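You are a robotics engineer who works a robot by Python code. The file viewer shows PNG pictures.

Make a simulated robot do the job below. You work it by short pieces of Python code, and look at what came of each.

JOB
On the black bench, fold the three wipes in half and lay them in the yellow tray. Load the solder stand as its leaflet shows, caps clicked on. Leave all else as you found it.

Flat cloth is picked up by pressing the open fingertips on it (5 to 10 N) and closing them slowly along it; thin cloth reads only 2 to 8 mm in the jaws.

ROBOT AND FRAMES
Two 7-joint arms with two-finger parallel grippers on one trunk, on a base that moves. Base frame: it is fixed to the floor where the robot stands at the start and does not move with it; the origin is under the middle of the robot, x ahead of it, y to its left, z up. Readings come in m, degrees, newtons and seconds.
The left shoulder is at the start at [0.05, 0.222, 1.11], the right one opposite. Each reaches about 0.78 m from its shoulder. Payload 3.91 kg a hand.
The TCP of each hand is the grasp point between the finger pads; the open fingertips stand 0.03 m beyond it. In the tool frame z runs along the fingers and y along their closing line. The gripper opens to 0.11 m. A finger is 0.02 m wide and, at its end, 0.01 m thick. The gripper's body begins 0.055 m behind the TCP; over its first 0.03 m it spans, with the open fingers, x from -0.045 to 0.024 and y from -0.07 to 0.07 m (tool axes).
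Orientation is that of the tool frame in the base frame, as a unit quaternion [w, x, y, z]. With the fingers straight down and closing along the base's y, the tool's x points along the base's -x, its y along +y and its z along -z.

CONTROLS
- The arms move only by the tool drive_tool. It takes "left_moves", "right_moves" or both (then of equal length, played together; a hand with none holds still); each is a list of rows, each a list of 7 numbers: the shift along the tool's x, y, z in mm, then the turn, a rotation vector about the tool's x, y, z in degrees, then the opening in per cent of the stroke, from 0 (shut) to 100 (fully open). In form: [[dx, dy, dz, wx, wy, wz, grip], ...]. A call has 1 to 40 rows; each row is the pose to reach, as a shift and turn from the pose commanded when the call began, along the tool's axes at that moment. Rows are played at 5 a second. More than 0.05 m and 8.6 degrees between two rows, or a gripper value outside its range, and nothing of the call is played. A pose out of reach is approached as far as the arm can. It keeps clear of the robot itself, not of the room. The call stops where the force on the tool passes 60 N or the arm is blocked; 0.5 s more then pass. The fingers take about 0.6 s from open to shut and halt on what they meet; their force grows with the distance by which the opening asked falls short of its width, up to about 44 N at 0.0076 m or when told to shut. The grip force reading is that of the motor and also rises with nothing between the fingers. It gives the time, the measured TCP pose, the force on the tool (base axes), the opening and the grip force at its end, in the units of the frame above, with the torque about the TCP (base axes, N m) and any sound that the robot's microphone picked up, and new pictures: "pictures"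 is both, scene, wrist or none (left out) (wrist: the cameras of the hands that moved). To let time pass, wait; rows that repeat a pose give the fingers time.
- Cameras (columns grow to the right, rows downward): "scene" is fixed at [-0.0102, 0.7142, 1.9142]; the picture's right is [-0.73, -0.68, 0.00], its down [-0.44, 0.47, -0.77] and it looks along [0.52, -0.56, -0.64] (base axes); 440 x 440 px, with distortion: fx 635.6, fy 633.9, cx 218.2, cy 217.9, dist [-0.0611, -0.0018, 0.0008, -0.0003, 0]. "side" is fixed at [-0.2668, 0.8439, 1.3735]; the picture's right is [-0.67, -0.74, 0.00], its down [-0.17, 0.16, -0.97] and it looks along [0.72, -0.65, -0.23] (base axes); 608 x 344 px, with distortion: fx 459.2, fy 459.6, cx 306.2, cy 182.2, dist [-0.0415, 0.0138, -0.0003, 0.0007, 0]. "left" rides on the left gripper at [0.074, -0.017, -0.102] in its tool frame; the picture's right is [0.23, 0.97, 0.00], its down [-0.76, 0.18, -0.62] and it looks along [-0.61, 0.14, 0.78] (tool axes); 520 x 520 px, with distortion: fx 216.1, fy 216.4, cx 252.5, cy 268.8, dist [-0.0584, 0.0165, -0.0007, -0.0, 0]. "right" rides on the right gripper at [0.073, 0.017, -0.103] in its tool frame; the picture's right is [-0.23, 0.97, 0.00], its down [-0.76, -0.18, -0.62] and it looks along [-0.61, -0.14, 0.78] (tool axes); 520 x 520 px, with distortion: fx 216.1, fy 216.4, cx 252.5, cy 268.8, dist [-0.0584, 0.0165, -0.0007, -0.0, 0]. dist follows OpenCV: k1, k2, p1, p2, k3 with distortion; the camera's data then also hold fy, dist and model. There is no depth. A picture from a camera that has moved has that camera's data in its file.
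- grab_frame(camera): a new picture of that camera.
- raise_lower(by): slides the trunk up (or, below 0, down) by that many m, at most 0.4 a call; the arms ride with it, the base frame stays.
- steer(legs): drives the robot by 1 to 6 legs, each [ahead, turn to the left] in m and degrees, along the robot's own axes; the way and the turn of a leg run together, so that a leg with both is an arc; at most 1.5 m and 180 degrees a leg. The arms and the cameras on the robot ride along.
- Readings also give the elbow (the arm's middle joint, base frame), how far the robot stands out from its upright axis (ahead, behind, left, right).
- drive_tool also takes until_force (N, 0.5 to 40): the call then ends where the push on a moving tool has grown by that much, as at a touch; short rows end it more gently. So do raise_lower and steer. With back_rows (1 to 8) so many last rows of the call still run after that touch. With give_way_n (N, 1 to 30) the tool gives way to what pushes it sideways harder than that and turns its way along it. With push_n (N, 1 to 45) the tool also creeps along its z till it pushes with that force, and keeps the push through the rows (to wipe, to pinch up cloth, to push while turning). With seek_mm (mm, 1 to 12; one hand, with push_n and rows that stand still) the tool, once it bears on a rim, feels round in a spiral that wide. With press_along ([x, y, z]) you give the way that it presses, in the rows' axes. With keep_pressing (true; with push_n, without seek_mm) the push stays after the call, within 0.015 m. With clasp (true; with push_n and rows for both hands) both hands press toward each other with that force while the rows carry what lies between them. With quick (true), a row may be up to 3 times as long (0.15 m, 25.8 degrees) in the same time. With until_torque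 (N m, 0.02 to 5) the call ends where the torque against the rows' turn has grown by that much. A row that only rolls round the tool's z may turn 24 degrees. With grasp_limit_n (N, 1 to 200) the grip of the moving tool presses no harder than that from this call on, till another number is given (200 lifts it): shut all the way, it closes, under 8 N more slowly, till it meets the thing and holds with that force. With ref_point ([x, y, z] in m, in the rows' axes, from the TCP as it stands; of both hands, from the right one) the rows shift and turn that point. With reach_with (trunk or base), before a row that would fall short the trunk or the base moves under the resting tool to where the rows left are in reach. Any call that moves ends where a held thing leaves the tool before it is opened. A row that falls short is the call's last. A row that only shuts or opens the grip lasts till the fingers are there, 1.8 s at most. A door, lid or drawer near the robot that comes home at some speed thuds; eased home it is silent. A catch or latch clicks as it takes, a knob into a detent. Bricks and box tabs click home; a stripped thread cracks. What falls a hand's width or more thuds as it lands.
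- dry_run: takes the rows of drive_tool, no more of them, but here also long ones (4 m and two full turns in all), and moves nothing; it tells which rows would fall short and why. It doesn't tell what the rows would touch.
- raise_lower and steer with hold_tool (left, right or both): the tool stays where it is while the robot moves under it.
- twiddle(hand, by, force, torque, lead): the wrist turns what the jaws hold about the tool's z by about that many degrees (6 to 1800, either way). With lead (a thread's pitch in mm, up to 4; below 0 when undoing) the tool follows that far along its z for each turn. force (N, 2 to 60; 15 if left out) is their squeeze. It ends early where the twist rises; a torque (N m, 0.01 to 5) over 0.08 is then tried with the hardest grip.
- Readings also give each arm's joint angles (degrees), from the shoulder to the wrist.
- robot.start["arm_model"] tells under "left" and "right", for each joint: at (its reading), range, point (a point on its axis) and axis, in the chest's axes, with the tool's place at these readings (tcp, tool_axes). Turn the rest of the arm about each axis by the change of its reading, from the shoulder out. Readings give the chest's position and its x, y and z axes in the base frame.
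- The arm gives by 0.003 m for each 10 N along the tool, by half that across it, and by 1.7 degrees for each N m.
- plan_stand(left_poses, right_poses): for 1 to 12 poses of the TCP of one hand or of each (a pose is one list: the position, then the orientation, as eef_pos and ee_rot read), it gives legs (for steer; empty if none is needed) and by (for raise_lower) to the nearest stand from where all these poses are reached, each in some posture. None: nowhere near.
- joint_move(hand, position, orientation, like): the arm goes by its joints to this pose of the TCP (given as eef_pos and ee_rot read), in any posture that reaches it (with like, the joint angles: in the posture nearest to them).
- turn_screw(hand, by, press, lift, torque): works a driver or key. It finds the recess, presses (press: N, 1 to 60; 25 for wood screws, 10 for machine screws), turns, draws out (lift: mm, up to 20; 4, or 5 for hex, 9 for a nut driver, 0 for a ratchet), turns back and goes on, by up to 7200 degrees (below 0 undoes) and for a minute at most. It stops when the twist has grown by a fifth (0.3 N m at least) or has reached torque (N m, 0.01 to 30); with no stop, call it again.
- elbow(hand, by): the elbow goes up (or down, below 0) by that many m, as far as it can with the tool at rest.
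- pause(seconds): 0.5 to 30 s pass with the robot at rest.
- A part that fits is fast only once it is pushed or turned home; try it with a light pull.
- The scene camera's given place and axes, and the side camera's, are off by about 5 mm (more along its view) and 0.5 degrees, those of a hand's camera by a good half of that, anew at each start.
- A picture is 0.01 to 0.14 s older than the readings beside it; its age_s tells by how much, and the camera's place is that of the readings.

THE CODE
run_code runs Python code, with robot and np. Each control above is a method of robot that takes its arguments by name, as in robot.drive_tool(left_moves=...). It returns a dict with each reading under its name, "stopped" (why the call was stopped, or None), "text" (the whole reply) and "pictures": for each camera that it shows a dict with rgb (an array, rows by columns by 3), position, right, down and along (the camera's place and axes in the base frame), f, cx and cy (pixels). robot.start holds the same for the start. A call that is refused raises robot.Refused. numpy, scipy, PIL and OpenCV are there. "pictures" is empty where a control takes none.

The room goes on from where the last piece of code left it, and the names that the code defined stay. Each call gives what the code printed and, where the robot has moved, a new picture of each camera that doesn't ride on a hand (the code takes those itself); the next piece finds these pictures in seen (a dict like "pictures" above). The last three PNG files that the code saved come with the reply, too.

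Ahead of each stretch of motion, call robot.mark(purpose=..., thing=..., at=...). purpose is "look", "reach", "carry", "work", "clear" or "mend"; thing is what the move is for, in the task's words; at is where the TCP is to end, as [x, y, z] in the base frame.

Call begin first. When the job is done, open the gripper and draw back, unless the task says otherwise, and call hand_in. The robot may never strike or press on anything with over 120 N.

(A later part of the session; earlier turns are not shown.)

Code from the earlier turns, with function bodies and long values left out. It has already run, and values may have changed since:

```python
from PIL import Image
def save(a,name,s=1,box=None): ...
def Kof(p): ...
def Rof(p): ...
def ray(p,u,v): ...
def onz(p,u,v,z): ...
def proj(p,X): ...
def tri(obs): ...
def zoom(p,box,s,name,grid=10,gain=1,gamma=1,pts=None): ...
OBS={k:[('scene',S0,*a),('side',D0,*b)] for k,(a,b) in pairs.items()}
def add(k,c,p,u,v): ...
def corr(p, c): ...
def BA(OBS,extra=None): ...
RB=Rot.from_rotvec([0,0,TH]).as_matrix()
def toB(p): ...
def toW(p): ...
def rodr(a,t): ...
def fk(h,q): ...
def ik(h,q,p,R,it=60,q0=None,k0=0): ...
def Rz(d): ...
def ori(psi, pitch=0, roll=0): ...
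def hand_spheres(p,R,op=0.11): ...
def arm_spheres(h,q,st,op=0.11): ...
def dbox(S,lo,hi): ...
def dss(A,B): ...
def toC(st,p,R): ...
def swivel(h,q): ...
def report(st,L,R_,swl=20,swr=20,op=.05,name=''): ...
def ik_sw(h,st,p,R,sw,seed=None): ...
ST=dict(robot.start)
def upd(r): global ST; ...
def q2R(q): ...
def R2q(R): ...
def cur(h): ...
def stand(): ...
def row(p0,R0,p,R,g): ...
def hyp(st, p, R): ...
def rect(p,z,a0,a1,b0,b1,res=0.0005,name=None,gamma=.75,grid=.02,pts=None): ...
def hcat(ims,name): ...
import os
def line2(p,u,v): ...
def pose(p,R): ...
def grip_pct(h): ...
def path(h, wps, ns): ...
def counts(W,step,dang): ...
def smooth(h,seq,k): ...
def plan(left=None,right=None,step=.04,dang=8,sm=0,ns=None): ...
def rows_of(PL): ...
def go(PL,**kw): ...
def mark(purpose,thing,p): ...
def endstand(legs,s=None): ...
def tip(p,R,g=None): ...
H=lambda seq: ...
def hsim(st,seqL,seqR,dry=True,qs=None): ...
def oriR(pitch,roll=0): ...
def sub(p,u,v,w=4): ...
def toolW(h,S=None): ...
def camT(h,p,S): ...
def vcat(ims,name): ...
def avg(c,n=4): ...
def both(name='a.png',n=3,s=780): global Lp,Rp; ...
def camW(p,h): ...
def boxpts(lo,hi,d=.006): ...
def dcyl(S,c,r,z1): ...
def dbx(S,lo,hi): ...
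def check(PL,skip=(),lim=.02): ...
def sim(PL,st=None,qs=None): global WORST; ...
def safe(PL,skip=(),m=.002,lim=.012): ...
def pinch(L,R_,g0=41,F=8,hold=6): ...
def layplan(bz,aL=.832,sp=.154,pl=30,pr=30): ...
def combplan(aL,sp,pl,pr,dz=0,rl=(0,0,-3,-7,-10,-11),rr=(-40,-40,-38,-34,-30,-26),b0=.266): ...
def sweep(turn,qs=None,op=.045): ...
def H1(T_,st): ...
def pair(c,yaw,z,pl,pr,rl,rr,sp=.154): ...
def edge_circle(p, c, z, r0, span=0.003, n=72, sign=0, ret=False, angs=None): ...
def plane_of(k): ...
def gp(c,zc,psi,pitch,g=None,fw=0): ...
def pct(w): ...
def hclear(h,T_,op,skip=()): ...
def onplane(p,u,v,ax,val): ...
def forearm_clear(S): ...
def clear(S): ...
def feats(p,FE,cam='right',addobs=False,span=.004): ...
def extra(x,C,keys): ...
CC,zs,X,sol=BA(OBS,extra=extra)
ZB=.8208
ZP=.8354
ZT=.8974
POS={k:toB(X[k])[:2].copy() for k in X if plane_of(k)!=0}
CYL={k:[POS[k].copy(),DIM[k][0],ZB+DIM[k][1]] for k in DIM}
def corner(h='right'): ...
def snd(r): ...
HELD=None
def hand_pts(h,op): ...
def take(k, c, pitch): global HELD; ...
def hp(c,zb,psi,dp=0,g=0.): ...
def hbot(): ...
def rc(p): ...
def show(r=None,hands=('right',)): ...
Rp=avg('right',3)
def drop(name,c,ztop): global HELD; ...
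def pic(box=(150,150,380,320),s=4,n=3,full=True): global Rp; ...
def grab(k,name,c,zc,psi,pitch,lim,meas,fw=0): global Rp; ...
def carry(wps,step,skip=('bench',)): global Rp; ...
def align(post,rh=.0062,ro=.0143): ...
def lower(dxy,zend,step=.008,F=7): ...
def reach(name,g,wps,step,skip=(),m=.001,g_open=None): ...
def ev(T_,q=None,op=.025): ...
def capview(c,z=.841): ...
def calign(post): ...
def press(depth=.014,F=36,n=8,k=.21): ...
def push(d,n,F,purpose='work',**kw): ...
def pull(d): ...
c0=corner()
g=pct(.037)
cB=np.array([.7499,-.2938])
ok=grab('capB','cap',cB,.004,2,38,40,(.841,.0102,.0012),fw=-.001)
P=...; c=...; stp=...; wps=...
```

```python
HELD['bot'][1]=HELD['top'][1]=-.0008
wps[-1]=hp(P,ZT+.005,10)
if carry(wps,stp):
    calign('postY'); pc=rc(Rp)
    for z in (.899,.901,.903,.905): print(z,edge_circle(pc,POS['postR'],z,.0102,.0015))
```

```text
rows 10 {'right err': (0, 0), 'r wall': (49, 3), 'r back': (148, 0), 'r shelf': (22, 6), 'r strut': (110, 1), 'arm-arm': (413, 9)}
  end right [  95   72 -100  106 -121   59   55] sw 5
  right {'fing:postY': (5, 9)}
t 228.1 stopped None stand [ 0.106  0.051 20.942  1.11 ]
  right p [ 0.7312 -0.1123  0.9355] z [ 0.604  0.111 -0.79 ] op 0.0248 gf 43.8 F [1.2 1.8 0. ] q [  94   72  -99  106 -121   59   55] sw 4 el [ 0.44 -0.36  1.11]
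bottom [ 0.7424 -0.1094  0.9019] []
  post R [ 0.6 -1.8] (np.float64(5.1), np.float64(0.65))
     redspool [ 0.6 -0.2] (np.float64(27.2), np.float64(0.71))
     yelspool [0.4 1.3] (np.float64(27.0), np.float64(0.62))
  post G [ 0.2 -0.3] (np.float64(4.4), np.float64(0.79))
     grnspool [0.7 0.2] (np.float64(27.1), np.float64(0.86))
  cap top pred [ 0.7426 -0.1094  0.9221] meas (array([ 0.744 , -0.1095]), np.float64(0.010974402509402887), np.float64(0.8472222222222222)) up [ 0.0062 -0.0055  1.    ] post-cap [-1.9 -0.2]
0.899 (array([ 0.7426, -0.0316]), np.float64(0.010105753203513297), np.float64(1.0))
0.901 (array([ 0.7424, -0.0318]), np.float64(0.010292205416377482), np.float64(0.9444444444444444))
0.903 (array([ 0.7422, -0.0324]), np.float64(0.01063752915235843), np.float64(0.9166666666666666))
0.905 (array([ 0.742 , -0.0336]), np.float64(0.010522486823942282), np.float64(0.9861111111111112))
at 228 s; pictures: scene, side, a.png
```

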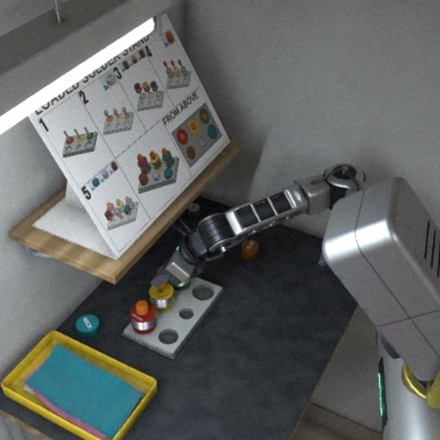

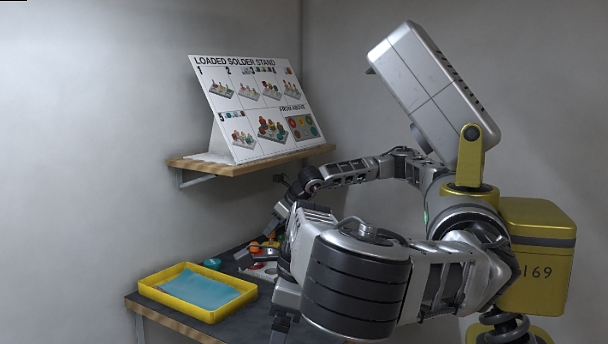

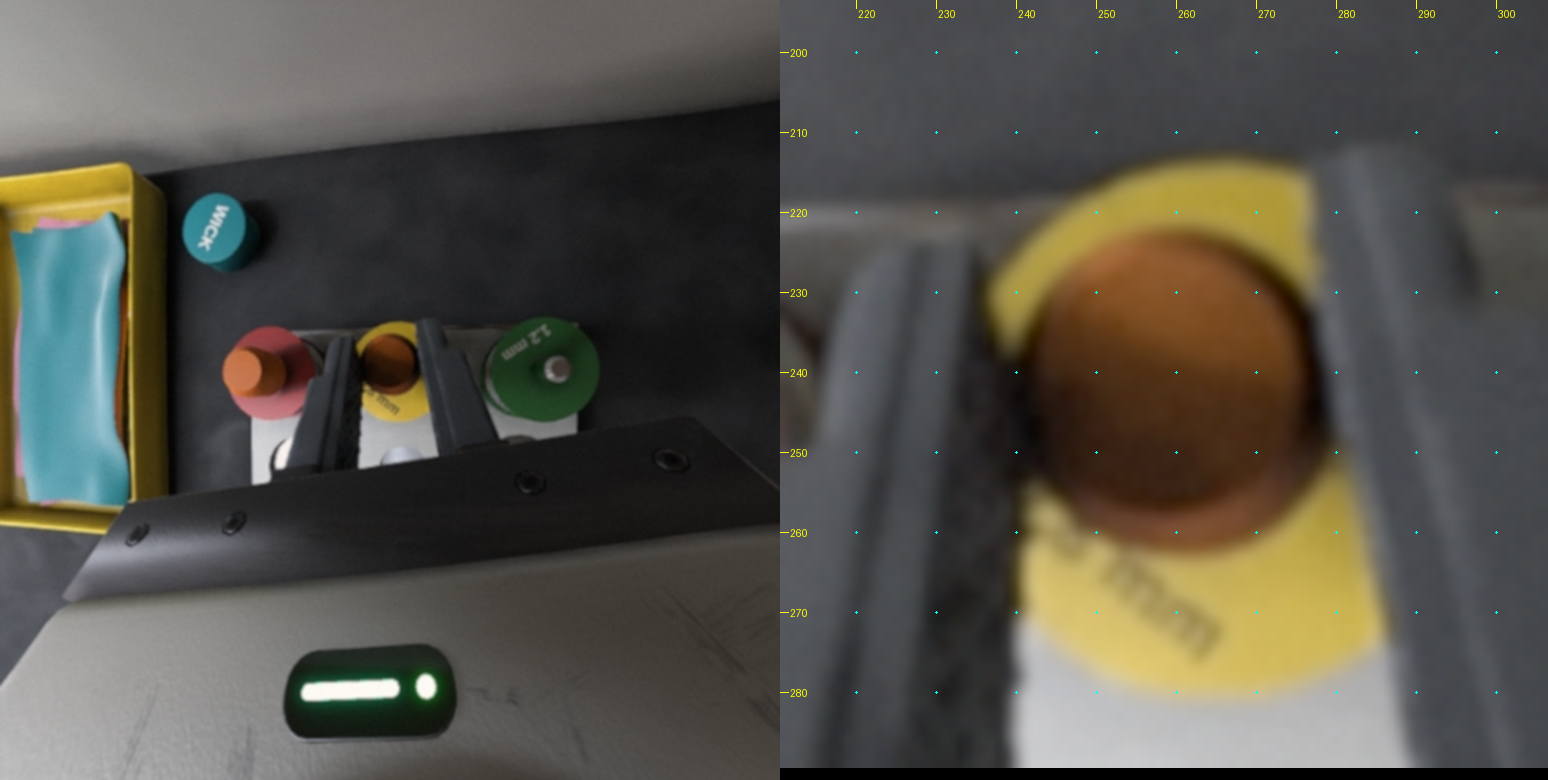

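```python
Rp=avg('right',10); pc=rc(Rp); Rp_hoverY=Rp
def circ(c,z,r,n=48): th=np.linspace(0,2*np.pi,n,endpoint=False); return proj(pc,toW(np.c_[c[0]+r*np.cos(th),c[1]+r*np.sin(th),np.full(n,z)]))
box=(140,212,220,285)
zoom(Rp,box,10,'t.png',gamma=.9); A_=Image.open('t.png').copy()
zoom(Rp,box,10,'t.png',gamma=.9,pts=np.r_[circ(POS['postR'],.9011,.0102),circ(POS['postR'],.881,.013),circ(POS['postR'],.8985,.013),circ(POS['postR'],.8775,.0272)]); hcat([A_,Image.open('t.png').copy()],'a.png'); os.remove('t.png')
print(toB(pc['position']))
print([ (k,len(v)) for k,v in OBS.items()] if 'OBS' in globals() else None)
```

```text
[ 0.7293 -0.1235  1.0531]
[('pinkFL', 4), ('whiteFR', 4), ('redspool', 2), ('yelspool', 6), ('grnspool', 2), ('flux', 4), ('wick', 4), ('tip', 2), ('spA', 6), ('spB', 2), ('spC', 3), ('capA', 2), ('capB', 2), ('capC', 2), ('postR', 1), ('postY', 1), ('discR', 7), ('discY', 8), ('discG', 3), ('h1', 6), ('h2', 7), ('h3', 5), ('pinkNR', 5), ('pinkNL', 6), ('whiteNR', 6), ('whiteNL', 3), ('whiteFL', 3), ('tealNL', 5), ('tealFR', 1), ('tealNR', 2), ('pinkFR', 1), ('tealFL', 1)]
at 228 s; pictures: a.png
```

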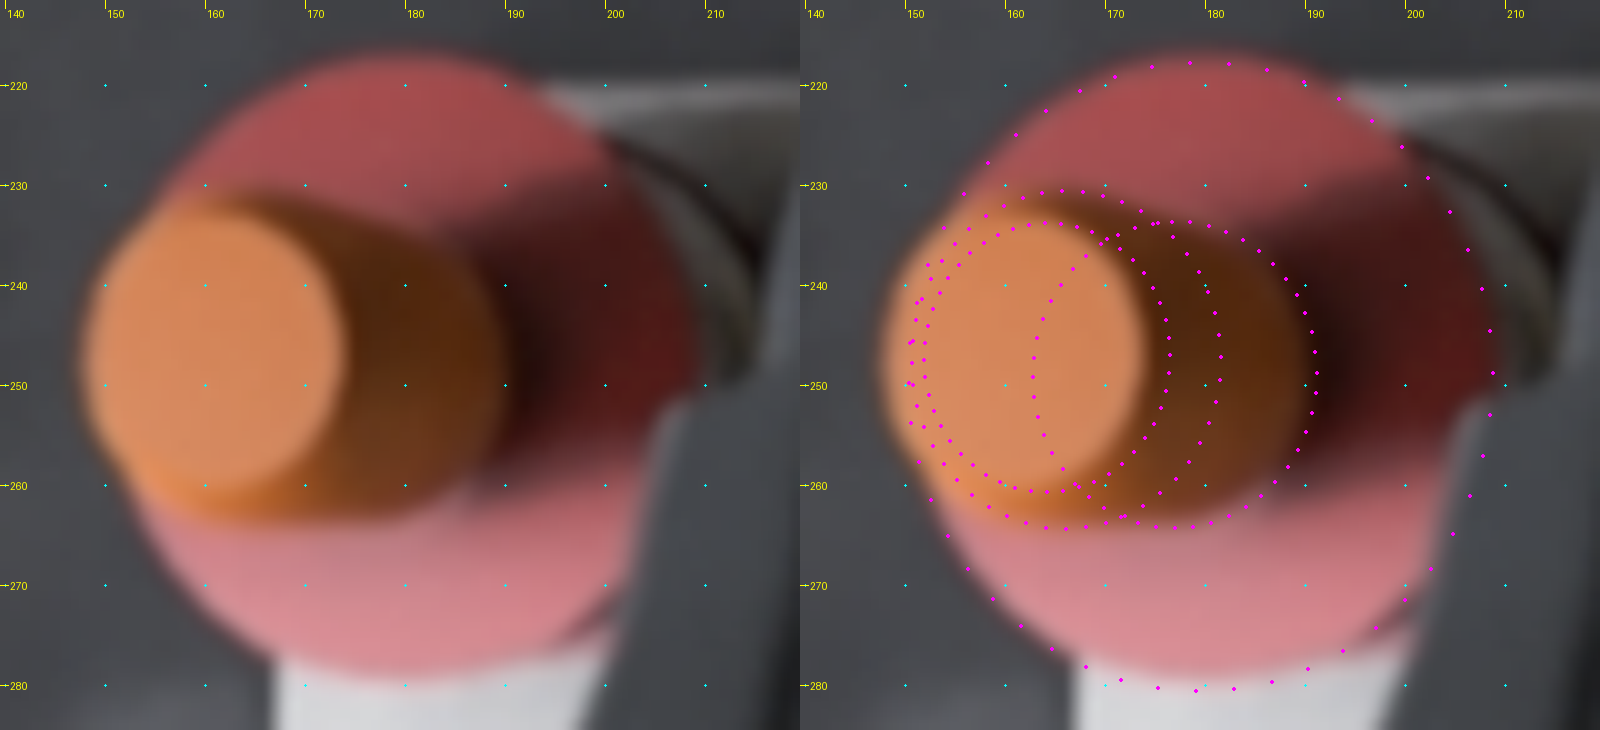

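```python
def capon(dxy,lat=(-.001,-.0035),depth=.027):
    global Rp0,Rp1
    r=lower(dxy,.8790,step=.005,F=7); z0=hbot()[2]; Rp0=avg('right',4)
    if not(.883<z0<.889): print('unexpected height'); return False
    r=push([*lat,-depth],9,39); z1=hbot()[2]; Rp1=avg('right',4); s=snd(r)
    if not s or z0-z1<.003 or r['stopped'] is not None: print('check'); return False
    Fz=ST['right_wrist_force'][2]
    r=pull([-lat[0],-lat[1],.00065*(Fz+5.5)]); return True
ok=capon([-.0006,-.0006]); print(ok); Rp=avg('right',4)
ims=[]
for q_ in (Rp0,Rp): zoom(q_,(225,200,300,290),8,'t.png',gamma=.8); ims.append(Image.open('t.png').copy())
hcat(ims,'a.png'); os.remove('t.png')
```

```text
t 229.9 stopped stopped in row 6 (right hand): the force on the tool changed by as much as was asked; the commanded pose now lies on the row's line, as far along as the tool got stand [ 0.106  0.051 20.946  1.11 ]
  right p [ 0.7304 -0.1126  0.9193] z [ 0.604  0.113 -0.789] op 0.0248 gf 44.3 F [1.5 0.8 3.3] q [  91   72  -99  106 -123   57   56] sw 5 el [ 0.44 -0.36  1.11]
bottom [ 0.7416 -0.1096  0.8858] []
t 232.1 stopped None stand [ 0.103  0.051 20.946  1.11 ]
  right p [ 0.7297 -0.1132  0.914 ] z [ 0.636  0.124 -0.761] op 0.0248 gf 43.9 F [-1.4  1.7 34.6] q [  89   72  -99  106 -127   54   58] sw 6 el [ 0.43 -0.36  1.11]
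bottom [ 0.7424 -0.1097  0.881 ] ['heard: snap']
t 232.8 stopped None stand [ 0.106  0.051 20.942  1.11 ]
  right p [ 0.7307 -0.1128  0.9144] z [ 0.602  0.112 -0.79 ] op 0.0248 gf 43.9 F [-0.2  0.5 -2.9] q [  90   72  -98  106 -123   57   56] sw 5 el [ 0.44 -0.36  1.11]
bottom [ 0.7419 -0.1098  0.8808] []
True
at 233 s; pictures: scene, side, a.png
```

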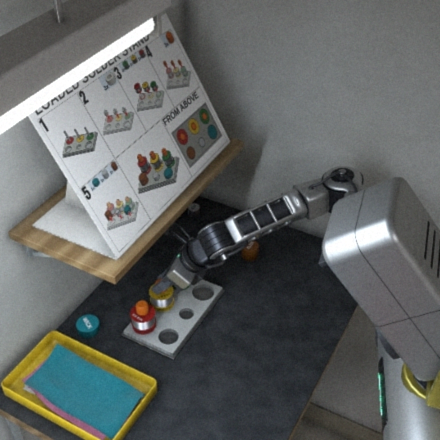

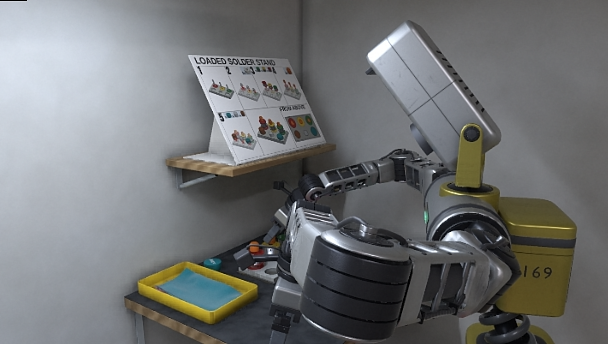

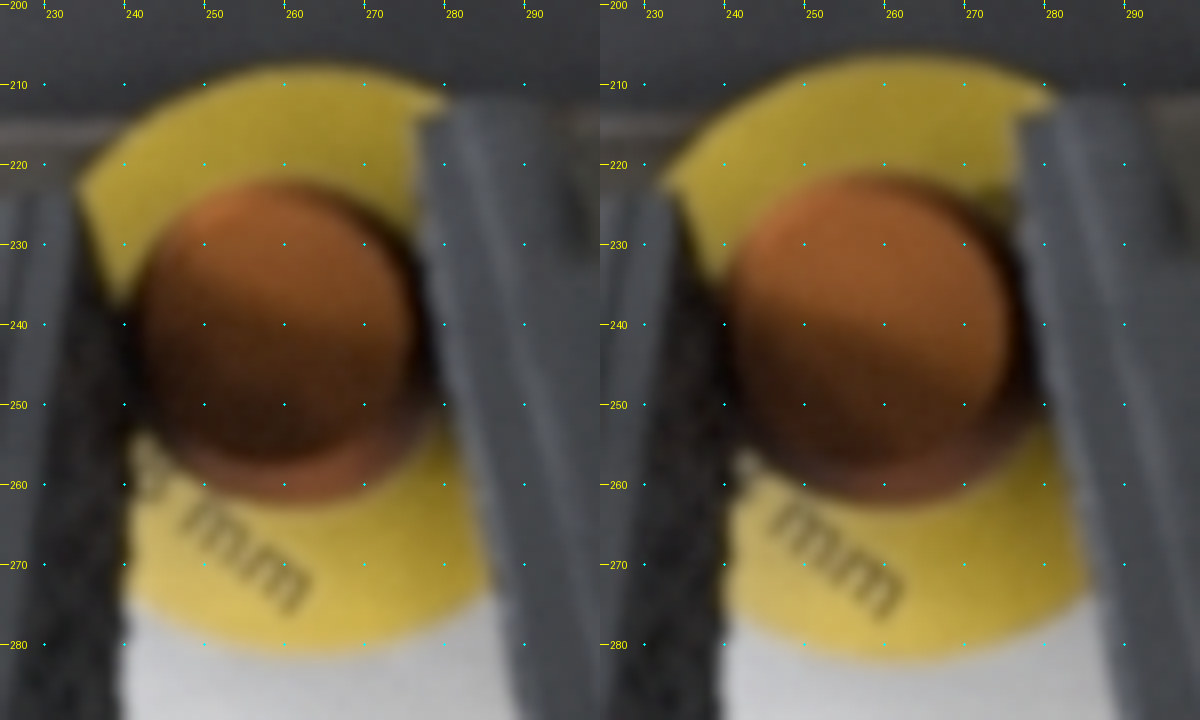

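```python
angs=np.r_[np.linspace(-35,55,19),np.linspace(150,225,16)]
for nm,q_ in (('hover',Rp_hoverY),('contact',Rp0),('pressed',Rp1),('pulled',Rp)):
    p,R=toB(q_['tool'][0]),RB.T@q_['tool'][1]; top=p+R@HELD['top']; pc=rc(q_)
    o=edge_circle(pc,top,top[2]-.003,.013,.0012,angs=angs); s=edge_circle(pc,POS['postY'],.8775,.0272,.002,angs=angs)
    print(nm,'cam z',toB(pc['position'])[2].round(4),'top z',top[2].round(4),'cap',o,'spool',s)
    o=edge_circle(pc,POS['postR']+[0,.0005],.905,.0100,.0012); print('    capR',o, edge_circle(pc,POS['postG'],ZT,.0041,.0015))
```

```text
hover cam z 1.0531 top z 0.9221 cap (array([ 0.7423, -0.1092]), np.float64(0.012919262136070375), np.float64(1.0)) spool (array([ 0.7425, -0.1085]), np.float64(0.02694064750873428), np.float64(0.9142857142857143))
    capR (array([ 0.742 , -0.0336]), np.float64(0.010554834958273654), np.float64(1.0)) (array([ 0.7419, -0.1856]), np.float64(0.004392674781290129), np.float64(0.8194444444444444))
contact cam z 1.0368 top z 0.906 cap (array([ 0.7415, -0.1097]), np.float64(0.012889907380352797), np.float64(1.0)) spool (array([ 0.7424, -0.1091]), np.float64(0.026980991553729055), np.float64(0.9428571428571428))
    capR (array([ 0.742, -0.034]), np.float64(0.010350221646678393), np.float64(1.0)) (array([ 0.7416, -0.1857]), np.float64(0.004424146142834489), np.float64(0.9444444444444444))
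pressed cam z 1.0312 top z 0.9012 cap (array([ 0.742 , -0.1096]), np.float64(0.013372717524107246), np.float64(1.0)) spool (array([ 0.7425, -0.1091]), np.float64(0.02702256884646146), np.float64(1.0))
    capR (array([ 0.7423, -0.0341]), np.float64(0.01019459600147564), np.float64(1.0)) (array([ 0.7419, -0.1852]), np.float64(0.003917711236349933), np.float64(0.9722222222222222))
pulled cam z 1.0321 top z 0.901 cap (array([ 0.7422, -0.1094]), np.float64(0.013252718430419795), np.float64(1.0)) spool (array([ 0.7425, -0.1088]), np.float64(0.02703872453650738), np.float64(0.9714285714285714))
    capR (array([ 0.7424, -0.034 ]), np.float64(0.010190413233852535), np.float64(1.0)) (array([ 0.7417, -0.1853]), np.float64(0.0039521194683464845), np.float64(1.0))
at 233 s; pictures: none, as the robot has not moved
```

```python
for q_ in (Rp_hoverY,Rp): print(proj(rc(q_),toW([*POS['capC'],.841])))
Sc=avg('scene',12); pcs=corr(Sc,CC['scene'])
mC=proj(pcs,toW([*POS['capC'],.83]))[0].round().astype(int); mR=proj(pcs,toW([*POS['postR'],.893]))[0].round().astype(int)
def circ2(pc,c,z,r,n=24): th=np.linspace(0,2*np.pi,n,endpoint=False); return proj(pc,toW(np.c_[c[0]+r*np.cos(th),c[1]+r*np.sin(th),np.full(n,z)]))
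ims=[]
zoom(Sc,(mC[0]-16,mC[1]-16,mC[0]+16,mC[1]+16),20,'t.png',gamma=.8,pts=np.r_[circ2(pcs,POS['capC'],.841,.0102),circ2(pcs,POS['capC'],ZB,.013)]); ims.append(Image.open('t.png').copy())
zoom(Sc,(mR[0]-16,mR[1]-16,mR[0]+16,mR[1]+16),20,'t.png',gamma=.8,pts=np.r_[circ2(pcs,POS['postR'],.905,.0102),circ2(pcs,POS['postR'],.8848,.013),circ2(pcs,POS['postR'],.8775,.0272)]); ims.append(Image.open('t.png').copy())
hcat(ims,'a.png'); os.remove('t.png'); print(OBS['capC'][0] if 0 else '')
```

```text
[[606.4813 293.2634]]
[[664.552  296.6398]]
at 233 s; pictures: a.png
```

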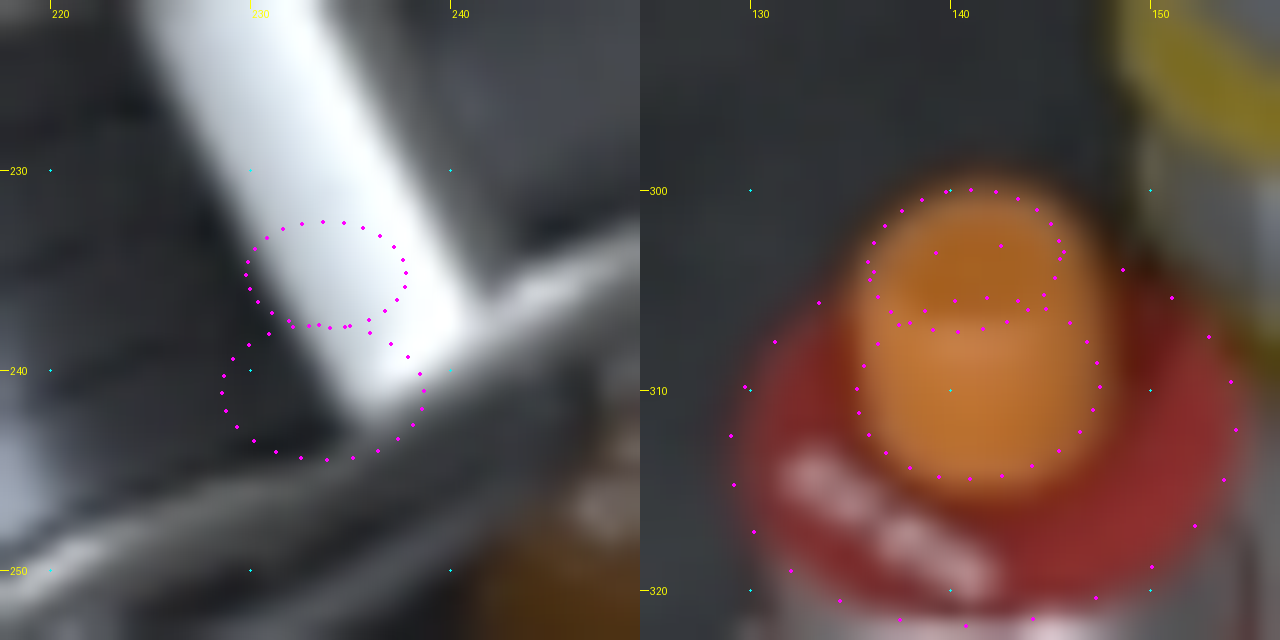

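```python
drop('cap',POS['postY'],.9055); CYL['capB'][0]=POS['postY'].copy(); CYL['capA'][2]=.9055
c=POS['capC']; c0=corner(); g=pct(.037)
wps=[gp(c0[:2]+[-.024,-.005],.910,9,39,g),gp([.702,-.17],.912,5,39,g),gp([.700,-.26],.903,-3,39,g),gp(c+[-.002,.030],.878,-11,38,g),gp(c,ZB+.036,-14,38,g)]
if reach('cap',g,wps,[.02,.04,.045,.04,.02],g_open=pct(.036),m=.001): o=capview(c); RpC=Rp
```

```text
rows 12 {'right err': (0, 0), 'r wall': (35, 10), 'r back': (152, 0), 'r shelf': (25, 3), 'r strut': (138, 7), 'arm-arm': (412, 0)}
  end right [  89  100 -103   97 -119   46   46] sw 10
  right {'fing:capB': (4, 0), 'fing:yelspool': (8, 0), 'fing:postY': (12, 0)}
t 236.5 stopped None stand [ 0.106  0.051 20.946  1.11 ]
  right p [ 0.6935 -0.3878  0.8914] z [ 0.598 -0.15  -0.787] op 0.0357 gf 0.0 F [4.1 0.6 1.4] q [  90  100 -103   97 -119   47   46] sw 9 el [ 0.31 -0.43  1.11]
[]
(array([ 0.7029, -0.3875]), np.float64(0.011571838773742876), np.float64(0.6666666666666666)) (array([ 0.7029, -0.389 ]), np.float64(0.012987845301781237), np.float64(0.8055555555555556)) [ 0.7038 -0.3904  0.8616]
at 236 s; pictures: scene, side, a.png
```

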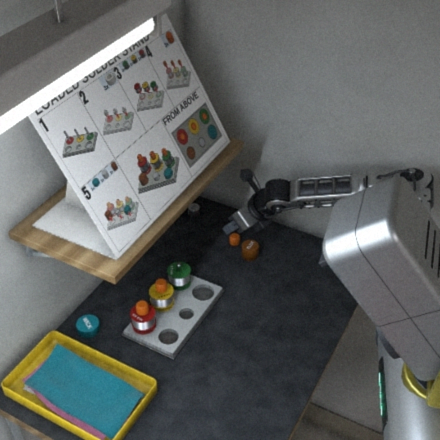

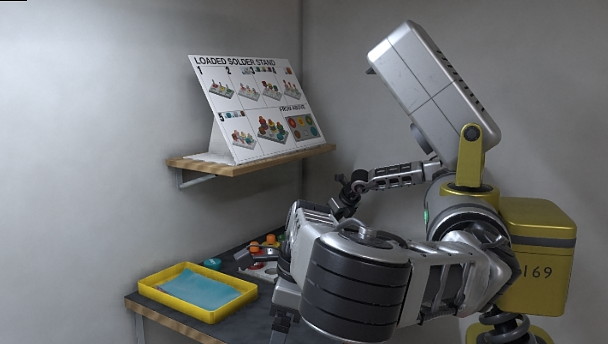

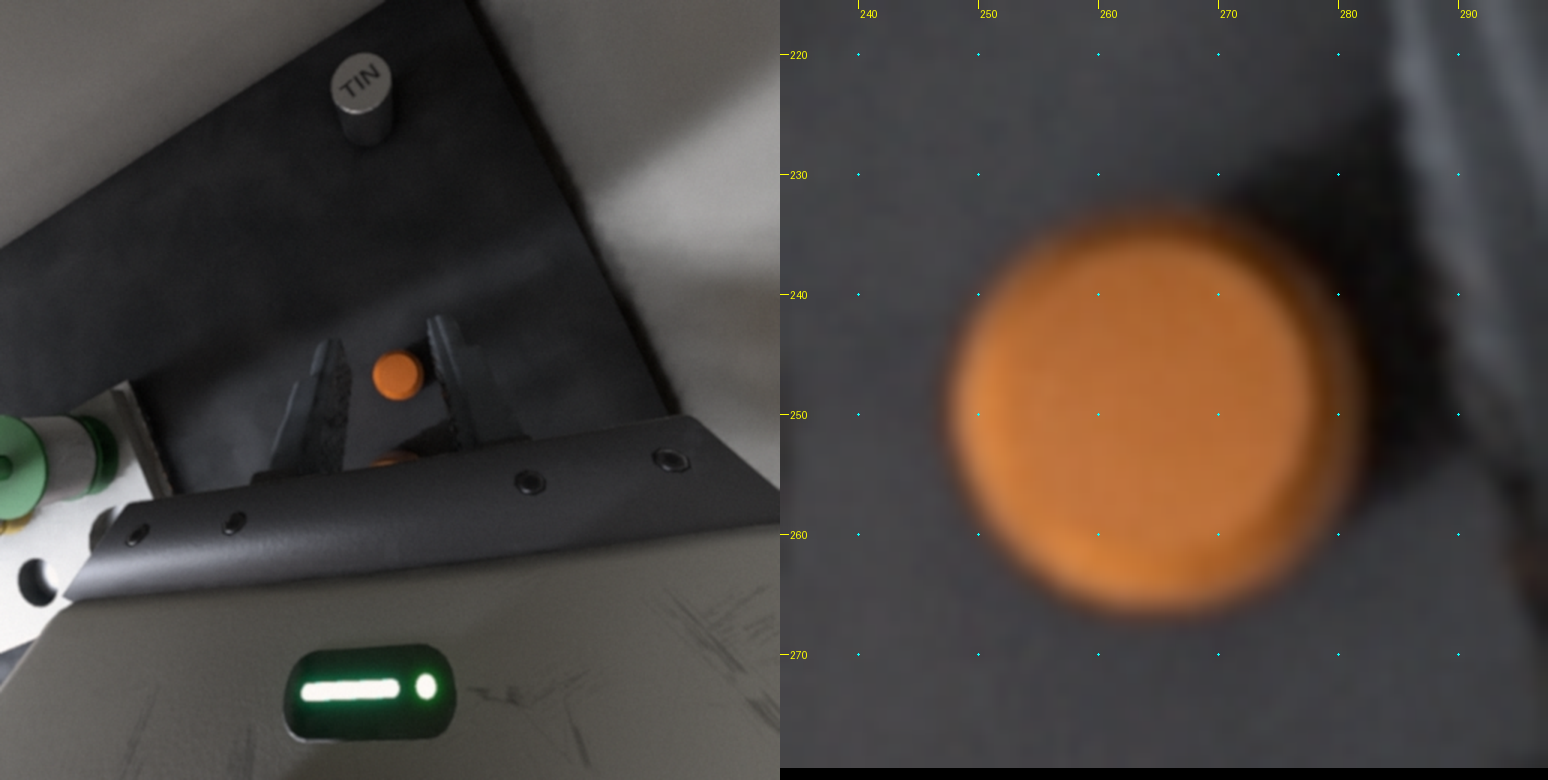

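```python
cC=np.array([.7030,-.3892])
ok=grab('capC','cap',cC,.004,-14,38,40,(.841,.0102,.0012),fw=-.001)
print(ok)
if ok:
    HELD['bot'][1]=HELD['top'][1]=-.0008
    P=POS['postG']; c=hbot()[:2]
    wps=[hp(c+[.001,.002],.865,-13,1),hp([.715,-.31],.895,-3,3),hp([.730,-.215],ZT+.013,7,2),hp(P,ZT+.005,10)]
    stp=[.022,.04,.04,.02]
    if carry(wps,stp):
        calign('postG'); pc=rc(Rp); p,R=cur('right'); top=p+R@HELD['top']
        print(edge_circle(pc,top,top[2]-.003,.013,.0012,angs=angs))
        for k in 'RY': print(k,edge_circle(pc,POS['post'+k],.905,.0100,.0012))
else: capview(cC)
```

```text
rows 3 {'right err': (0, 0), 'r wall': (36, 0), 'r back': (190, 0), 'r shelf': (91, 0), 'r strut': (151, 0), 'arm-arm': (429, 2)}
  end right [  87   98 -108   96 -122   40   51] sw 15
  right {'fing:bench': (4, 2)}
[ 0.7015 -0.3888  0.8247] None []
t 238.9 stopped None stand [ 0.106  0.051 20.942  1.11 ]
  right p [ 0.6912 -0.3862  0.8545] z [ 0.598 -0.15  -0.787] op 0.0245 gf 44.4 F [3.2 0.9 2.5] q [  86   98 -107   96 -123   40   52] sw 15 el [ 0.32 -0.43  1.11]
[]
in hand (array([ 0.7028, -0.3885]), np.float64(0.011055286384786823), np.float64(0.9583333333333334))
held capC bottom in tool [-11.4973  -0.6607  33.799 ] top [ 0.9574 -0.6225 17.8956]
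True
rows 11 {'right err': (0, 0), 'r wall': (35, 1), 'r back': (153, 10), 'r shelf': (25, 8), 'r strut': (111, 10), 'arm-arm': (420, 10)}
  end right [  92   82  -97  105 -115   55   42] sw 3
  right {'fing:postG': (5, 10)}
t 241.7 stopped None stand [ 0.106  0.051 20.942  1.11 ]
  right p [ 0.7315 -0.1876  0.9357] z [ 0.609  0.105 -0.786] op 0.0245 gf 44.3 F [ 1.8 -0.5  1.8] q [  88   82  -92  104 -116   55   42] sw 3 el [ 0.39 -0.39  1.11]
bottom [ 0.743  -0.1848  0.902 ] []
  post R [-1.4  1.6] (np.float64(3.8), np.float64(0.78))
     redspool [ 0.4 -1.2] (np.float64(27.4), np.float64(0.64))
  post Y [ 1.1 -1.4] (np.float64(4.9), np.float64(0.68))
     yelspool [0.2 1. ] (np.float64(27.1), np.float64(0.82))
     grnspool [0.7 0.4] (np.float64(27.0), np.float64(0.56))
  cap top pred [ 0.743  -0.1848  0.9222] meas (array([ 0.7439, -0.1843]), np.float64(0.009947664893828121), np.float64(1.0)) up [-0.0014 -0.0013  1.    ] post-cap [-2.  -0.9]
(array([ 0.7437, -0.1847]), np.float64(0.012948172714362535), np.float64(1.0))
R (array([ 0.7419, -0.034 ]), np.float64(0.01039997924199216), np.float64(1.0))
Y (array([ 0.7417, -0.1088]), np.float64(0.01056398017490197), np.float64(1.0))
at 242 s; pictures: scene, side, a.png
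```

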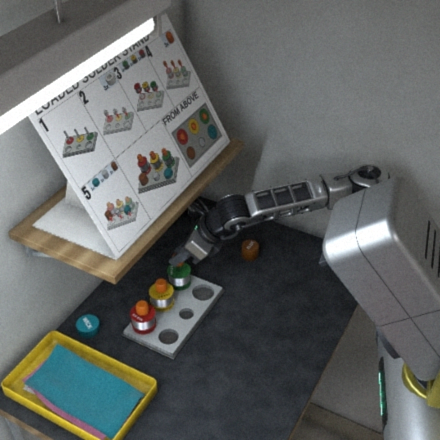

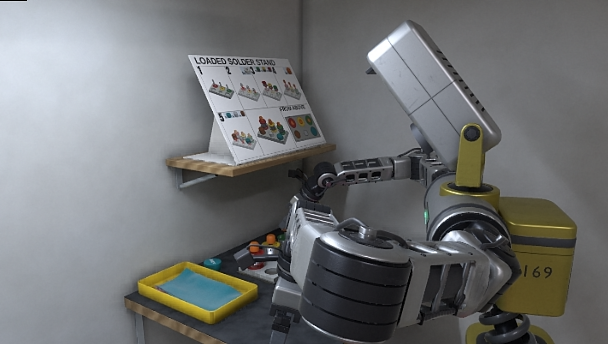

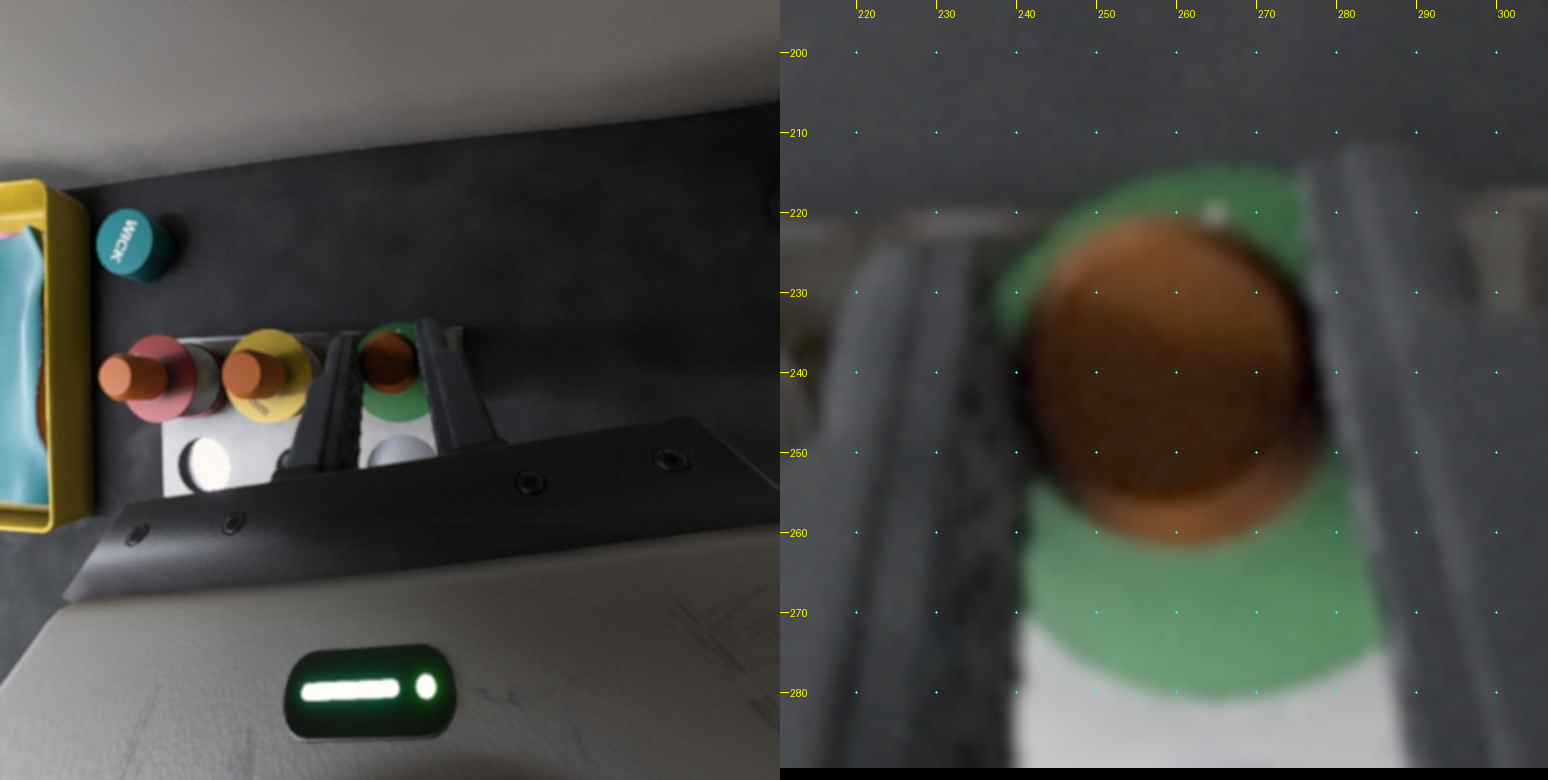

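```python
def capon(dxy,lat=(-.001,-.0035),depth=.026):
    global Rp0,Rp1
    r=lower(dxy,.8790,step=.005,F=7); z0=hbot()[2]; Rp0=avg('right',4)
    if not(.883<z0<.889): print('unexpected height'); return False
    r=push([*lat,-depth],9,39); z1=hbot()[2]; Rp1=avg('right',4); s=snd(r)
    if not s or r['stopped'] is not None: print('check'); return False
    r=pull([-lat[0],-lat[1],depth-(z0-z1)+.0055]); return True
ok=capon([-.0018,-.0005]); print(ok); Rp=avg('right',4)
ims=[]
for q_ in (Rp0,Rp): zoom(q_,(225,200,300,290),8,'t.png',gamma=.8); ims.append(Image.open('t.png').copy())
hcat(ims,'a.png'); os.remove('t.png')
for nm,q_ in (('contact',Rp0),('pressed',Rp1),('pulled',Rp)):
    p,R=toB(q_['tool'][0]),RB.T@q_['tool'][1]; top=p+R@HELD['top']; pc=rc(q_)
    print(nm,top[2].round(4),edge_circle(pc,top,top[2]-.003,.013,.0012,angs=angs))
```

```text
t 243.6 stopped stopped in row 6 (right hand): the force on the tool changed by as much as was asked; the commanded pose now lies on the row's line, as far along as the tool got stand [ 0.106  0.051 20.946  1.11 ]
  right p [ 0.7295 -0.188   0.9194] z [ 0.611  0.104 -0.785] op 0.0245 gf 43.7 F [ 2.3 -0.6  5. ] q [  85   82  -93  105 -118   53   44] sw 4 el [ 0.39 -0.39  1.1 ]
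bottom [ 0.7411 -0.1852  0.8857] []
t 245.8 stopped None stand [ 0.103  0.052 20.95   1.11 ]
  right p [ 0.7287 -0.1881  0.9137] z [ 0.639  0.115 -0.761] op 0.0245 gf 44.2 F [-0.8  1.6 34.5] q [  83   83  -93  105 -121   49   46] sw 5 el [ 0.39 -0.39  1.1 ]
bottom [ 0.7416 -0.185   0.8805] ['heard: snap']
t 246.7 stopped None stand [ 0.107  0.051 20.942  1.11 ]
  right p [ 0.7297 -0.1877  0.9141] z [ 0.601  0.104 -0.793] op 0.0241 gf 44.1 F [-0.7  0.9 -5.4] q [  84   82  -92  104 -118   53   44] sw 4 el [ 0.39 -0.39  1.1 ]
bottom [ 0.7408 -0.185   0.8803] []
True
contact 0.9059 (array([ 0.7418, -0.1852]), np.float64(0.013048635052525341), np.float64(1.0))
pressed 0.9007 (array([ 0.7416, -0.1861]), np.float64(0.013468324999249565), np.float64(0.9714285714285714))
pulled 0.9005 (array([ 0.742 , -0.1843]), np.float64(0.013215052502938338), np.float64(1.0))
at 247 s; pictures: scene, side, a.png
```

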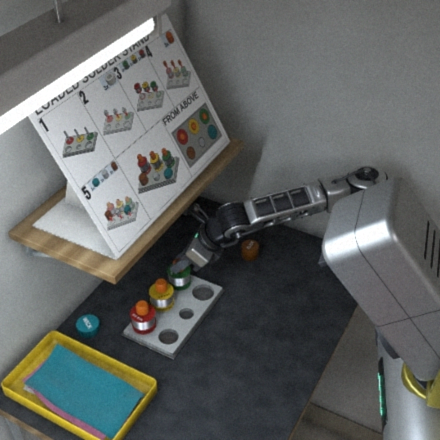

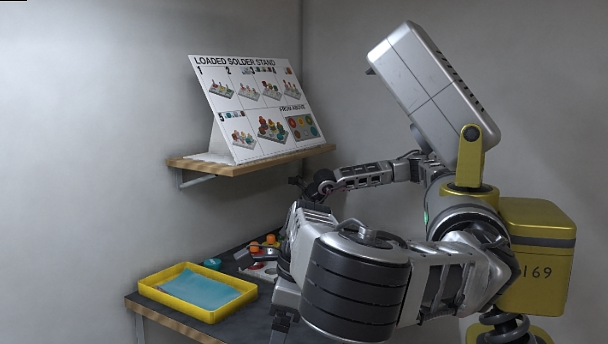

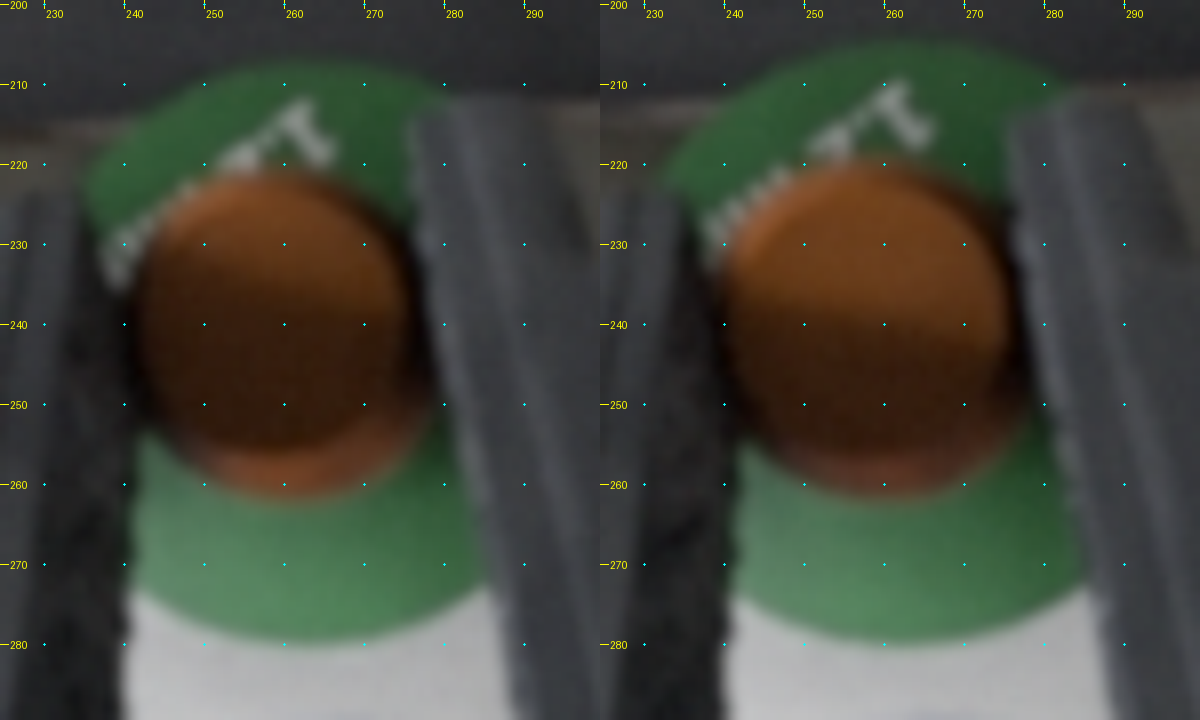

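```python
drop('cap',POS['postG'],.9055); CYL['capC'][0]=POS['postG'].copy()
for k in('capA','capB','capC'): CYL[k][1]=.0132
q0=np.radians(ST['right_joint angles']); st=stand()
for k,pss,zc,op in(('flux',(-25,-15,-5),.016,.056),('tip',(-15,-5,5),.013,.046),('wick',(25,35,45,55,65),.013,.063)):
  for ps in pss:
    T_=gp(POS[k],ZB+zc,ps,38); print(k,ps,hclear('right',T_,op,skip=(k,'bench')),*ev(T_), ev(gp(POS[k],ZB+.05,ps,38))[0])
for k,op in(('h1',.05),('h2',.04),('h3',.058)):
  for ps in (-15,0,12,25):
    T_=gp(POS[k]+[.001,0],ZP+.003,ps,38); print(k,ps,hclear('right',T_,op,skip=('plate','bench')),*ev(T_))
Rp=avg('right',6); save(Rp['rgb'],'a.png',1.8)
```

```text
flux -25 ('plate', 92) {'wall': 31, 'back': 246, 'shelf': 104, 'strut': 193} 0 [  78  104  -99  113 -135   54   76] {'wall': 29, 'back': 246, 'shelf': 72, 'strut': 183}
flux -15 ('plate', 96) {'wall': 29, 'back': 247, 'shelf': 104, 'strut': 201} 0 [  78  107 -100  112 -131   45   62] {'wall': 27, 'back': 247, 'shelf': 72, 'strut': 191}
flux -5 ('plate', 97) {'wall': 28, 'back': 247, 'shelf': 104, 'strut': 207} 0 [  78  109 -100  110 -122   37   45] {'wall': 26, 'back': 247, 'shelf': 72, 'strut': 198}
tip -15 ('back', 34) {'wall': 44, 'back': 41, 'shelf': 64, 'strut': 82} 0 [ 76  65 -91  35 -87  39   8] {'wall': 44, 'back': 41, 'shelf': 38, 'strut': 60}
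tip -5 ('back', 39) {'wall': 33, 'back': 42, 'shelf': 70, 'strut': 93} 0 [ 74  64 -88  28 -72  41 -16] {'wall': 33, 'back': 42, 'shelf': 46, 'strut': 74}
tip 5 ('back', 39) {'wall': 22, 'back': 43, 'shelf': 71, 'strut': 98} 2 [ 74  58 -85  12 -58  48 -42] {'wall': 21, 'back': 42, 'shelf': 50, 'strut': 84}
wick 25 ('capA', 6) {'wall': 249, 'back': 43, 'shelf': 56, 'strut': 109} 0 [  80   39  -92   62 -110   44   28] {'wall': 244, 'back': 43, 'shelf': 29, 'strut': 90}
wick 35 ('capA', 5) {'wall': 245, 'back': 41, 'shelf': 56, 'strut': 121} 0 [ 80  40 -91  59 -98  42   9] {'wall': 239, 'back': 41, 'shelf': 28, 'strut': 104}
wick 45 ('capA', 5) {'wall': 248, 'back': 39, 'shelf': 55, 'strut': 131} 0 [ 79  39 -88  54 -86  43 -13] {'wall': 241, 'back': 39, 'shelf': 28, 'strut': 116}
wick 55 ('redspool', 14) {'wall': 259, 'back': 31, 'shelf': 55, 'strut': 138} 0 [ 77  37 -85  46 -75  48 -34] {'wall': 252, 'back': 31, 'shelf': 29, 'strut': 126}
wick 65 ('capA', 12) {'wall': 284, 'back': 18, 'shelf': 54, 'strut': 142} 0 [ 77  32 -81  33 -67  56 -54] {'wall': 274, 'back': 18, 'shelf': 27, 'strut': 131}
h1 -15 ('redspool', 20) {'wall': 184, 'back': 214, 'shelf': 98, 'strut': 162} 0 [  79   52  -94  111 -139   86  101]
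h1 0 ('redspool', 27) {'wall': 155, 'back': 215, 'shelf': 98, 'strut': 176} 0 [  79   59  -95  115 -140   75   88]
h1 12 ('redspool', 21) {'wall': 135, 'back': 215, 'shelf': 98, 'strut': 190} 0 [  79   64  -95  116 -139   65   75]
h1 25 ('redspool', 15) {'wall': 118, 'back': 213, 'shelf': 98, 'strut': 197} 0 [  79   68  -95  115 -133   53   59]
h2 -15 ('yelspool', 18) {'wall': 124, 'back': 215, 'shelf': 98, 'strut': 199} 0 [  78   67  -95  117 -140   79   95]
h2 0 ('yelspool', 24) {'wall': 101, 'back': 215, 'shelf': 98, 'strut': 204} 0 [  78   73  -96  119 -140   66   81]
h2 12 ('yelspool', 19) {'wall': 86, 'back': 215, 'shelf': 98, 'strut': 200} 0 [  78   77  -96  118 -136   56   67]
h2 25 ('yelspool', 14) {'wall': 76, 'back': 213, 'shelf': 98, 'strut': 188} 0 [  79   81  -96  116 -127   45   47]
h3 -15 ('grnspool', 20) {'wall': 79, 'back': 215, 'shelf': 98, 'strut': 197} 0 [  78   80  -96  118 -140   70   88]
h3 0 ('grnspool', 28) {'wall': 63, 'back': 215, 'shelf': 98, 'strut': 190} 0 [  78   86  -97  118 -137   56   71]
h3 12 ('grnspool', 21) {'wall': 54, 'back': 215, 'shelf': 98, 'strut': 180} 0 [  78   89  -97  117 -130   46   54]
h3 25 ('grnspool', 14) {'wall': 50, 'back': 213, 'shelf': 98, 'strut': 166} 0 [  79   91  -97  113 -116   38   30]
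at 247 s; pictures: a.png
```

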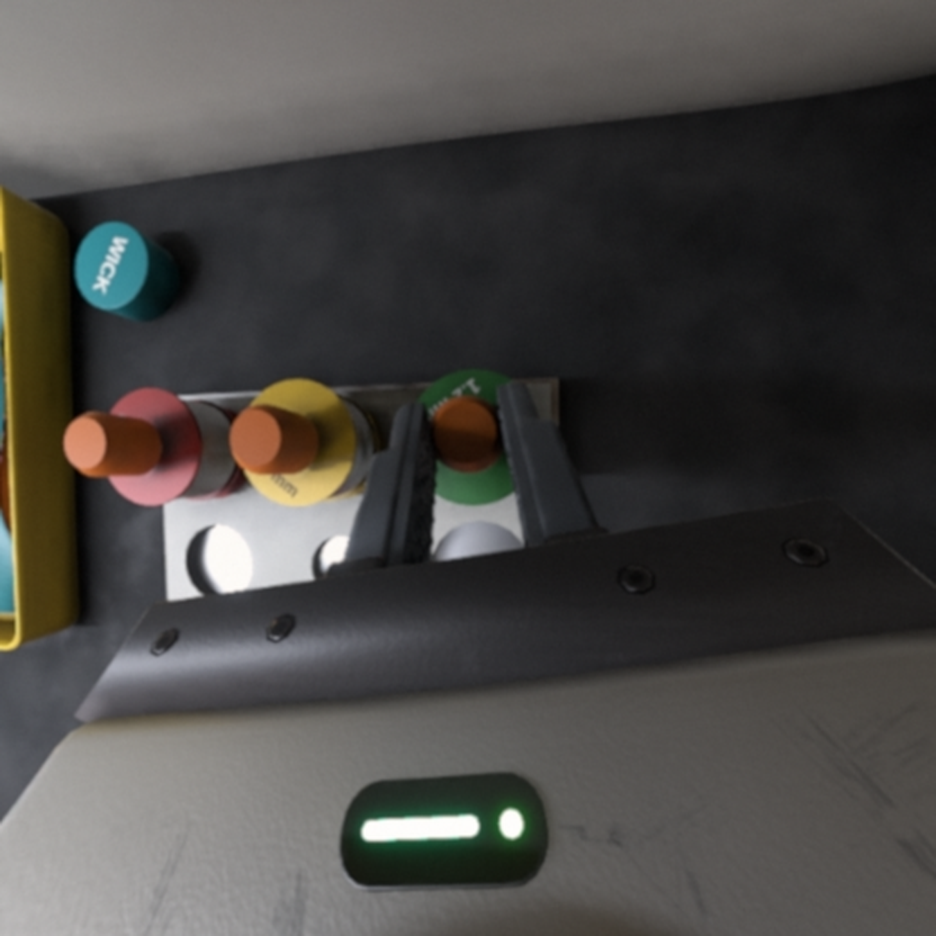

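```python
pc=rc(Rp); print('wells',[edge_circle(pc,POS[k]+[.0012,0],ZP,r_,.002) for k,r_ in(('h1',.0217),('h2',.0166))])
for pit in (26,30,34): print(pit,ev(gp(POS['flux'],ZB+.05,-20,pit)),ev(gp(POS['h1'],ZP+.03,5,pit)))
c=POS['flux']; c0=corner(); g=pct(.057); u=Rz(10)[:2,0]
wps=[gp(c0[:2]-.032*u,.903,9,38,pct(.040)),gp([.680,-.245],.898,-3,35,pct(.05)),gp(c+[.004,.025],.882,-16,31,g),gp(c,ZB+.048,-20,30,g)]
stp=[.02,.035,.04,.02]
if reach('FLUX tin',g,wps,stp,g_open=pct(.036),m=.001): f=feats(Rp,{'flux':(.8545,.021)}); print(corner())
```

```text
wells [(array([ 0.6791, -0.0346]), np.float64(0.021763954133189697), np.float64(0.7638888888888888)), (array([ 0.6785, -0.1096]), np.float64(0.01695798200457158), np.float64(0.6944444444444444))]
26 ({'wall': 32, 'back': 214, 'shelf': 67, 'strut': 148}, 0, array([  84,  103,  -92,  106, -111,   64,   50])) ({'wall': 156, 'back': 181, 'shelf': 60, 'strut': 160}, 0, array([  85,   59,  -92,  109, -119,   75,   70]))
30 ({'wall': 31, 'back': 225, 'shelf': 67, 'strut': 161}, 0, array([  83,  104,  -93,  109, -116,   61,   54])) ({'wall': 151, 'back': 193, 'shelf': 70, 'strut': 171}, 0, array([  84,   60,  -92,  112, -124,   74,   74]))
34 ({'wall': 29, 'back': 236, 'shelf': 68, 'strut': 174}, 0, array([  82,  106,  -94,  112, -121,   57,   58])) ({'wall': 147, 'back': 204, 'shelf': 70, 'strut': 178}, 0, array([  83,   61,  -93,  115, -130,   74,   77]))
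rows 10 {'right err': (0, 0), 'r wall': (31, 8), 'r back': (152, 0), 'r shelf': (35, 3), 'r strut': (116, 0), 'arm-arm': (420, 0)}
  end right [  84  104  -94  109 -116   60   54] sw 7
  right {'fing:capC': (4, 0), 'fing:grnspool': (7, 0)}
t 249.8 stopped None stand [ 0.106  0.051 20.946  1.11 ]
  right p [ 0.6409 -0.3617  0.9039] z [ 0.478 -0.173 -0.861] op 0.0571 gf 0.1 F [1.9 2.6 0.8] q [  84  105  -93  109 -116   60   54] sw 7 el [ 0.29 -0.43  1.12]
[]
  flux [ 0.6465 -0.3623] d [0.2 0.9] r 21.06 inl 1.0
[ 0.6472 -0.3639  0.873 ]
at 250 s; pictures: scene, side, a.png
```

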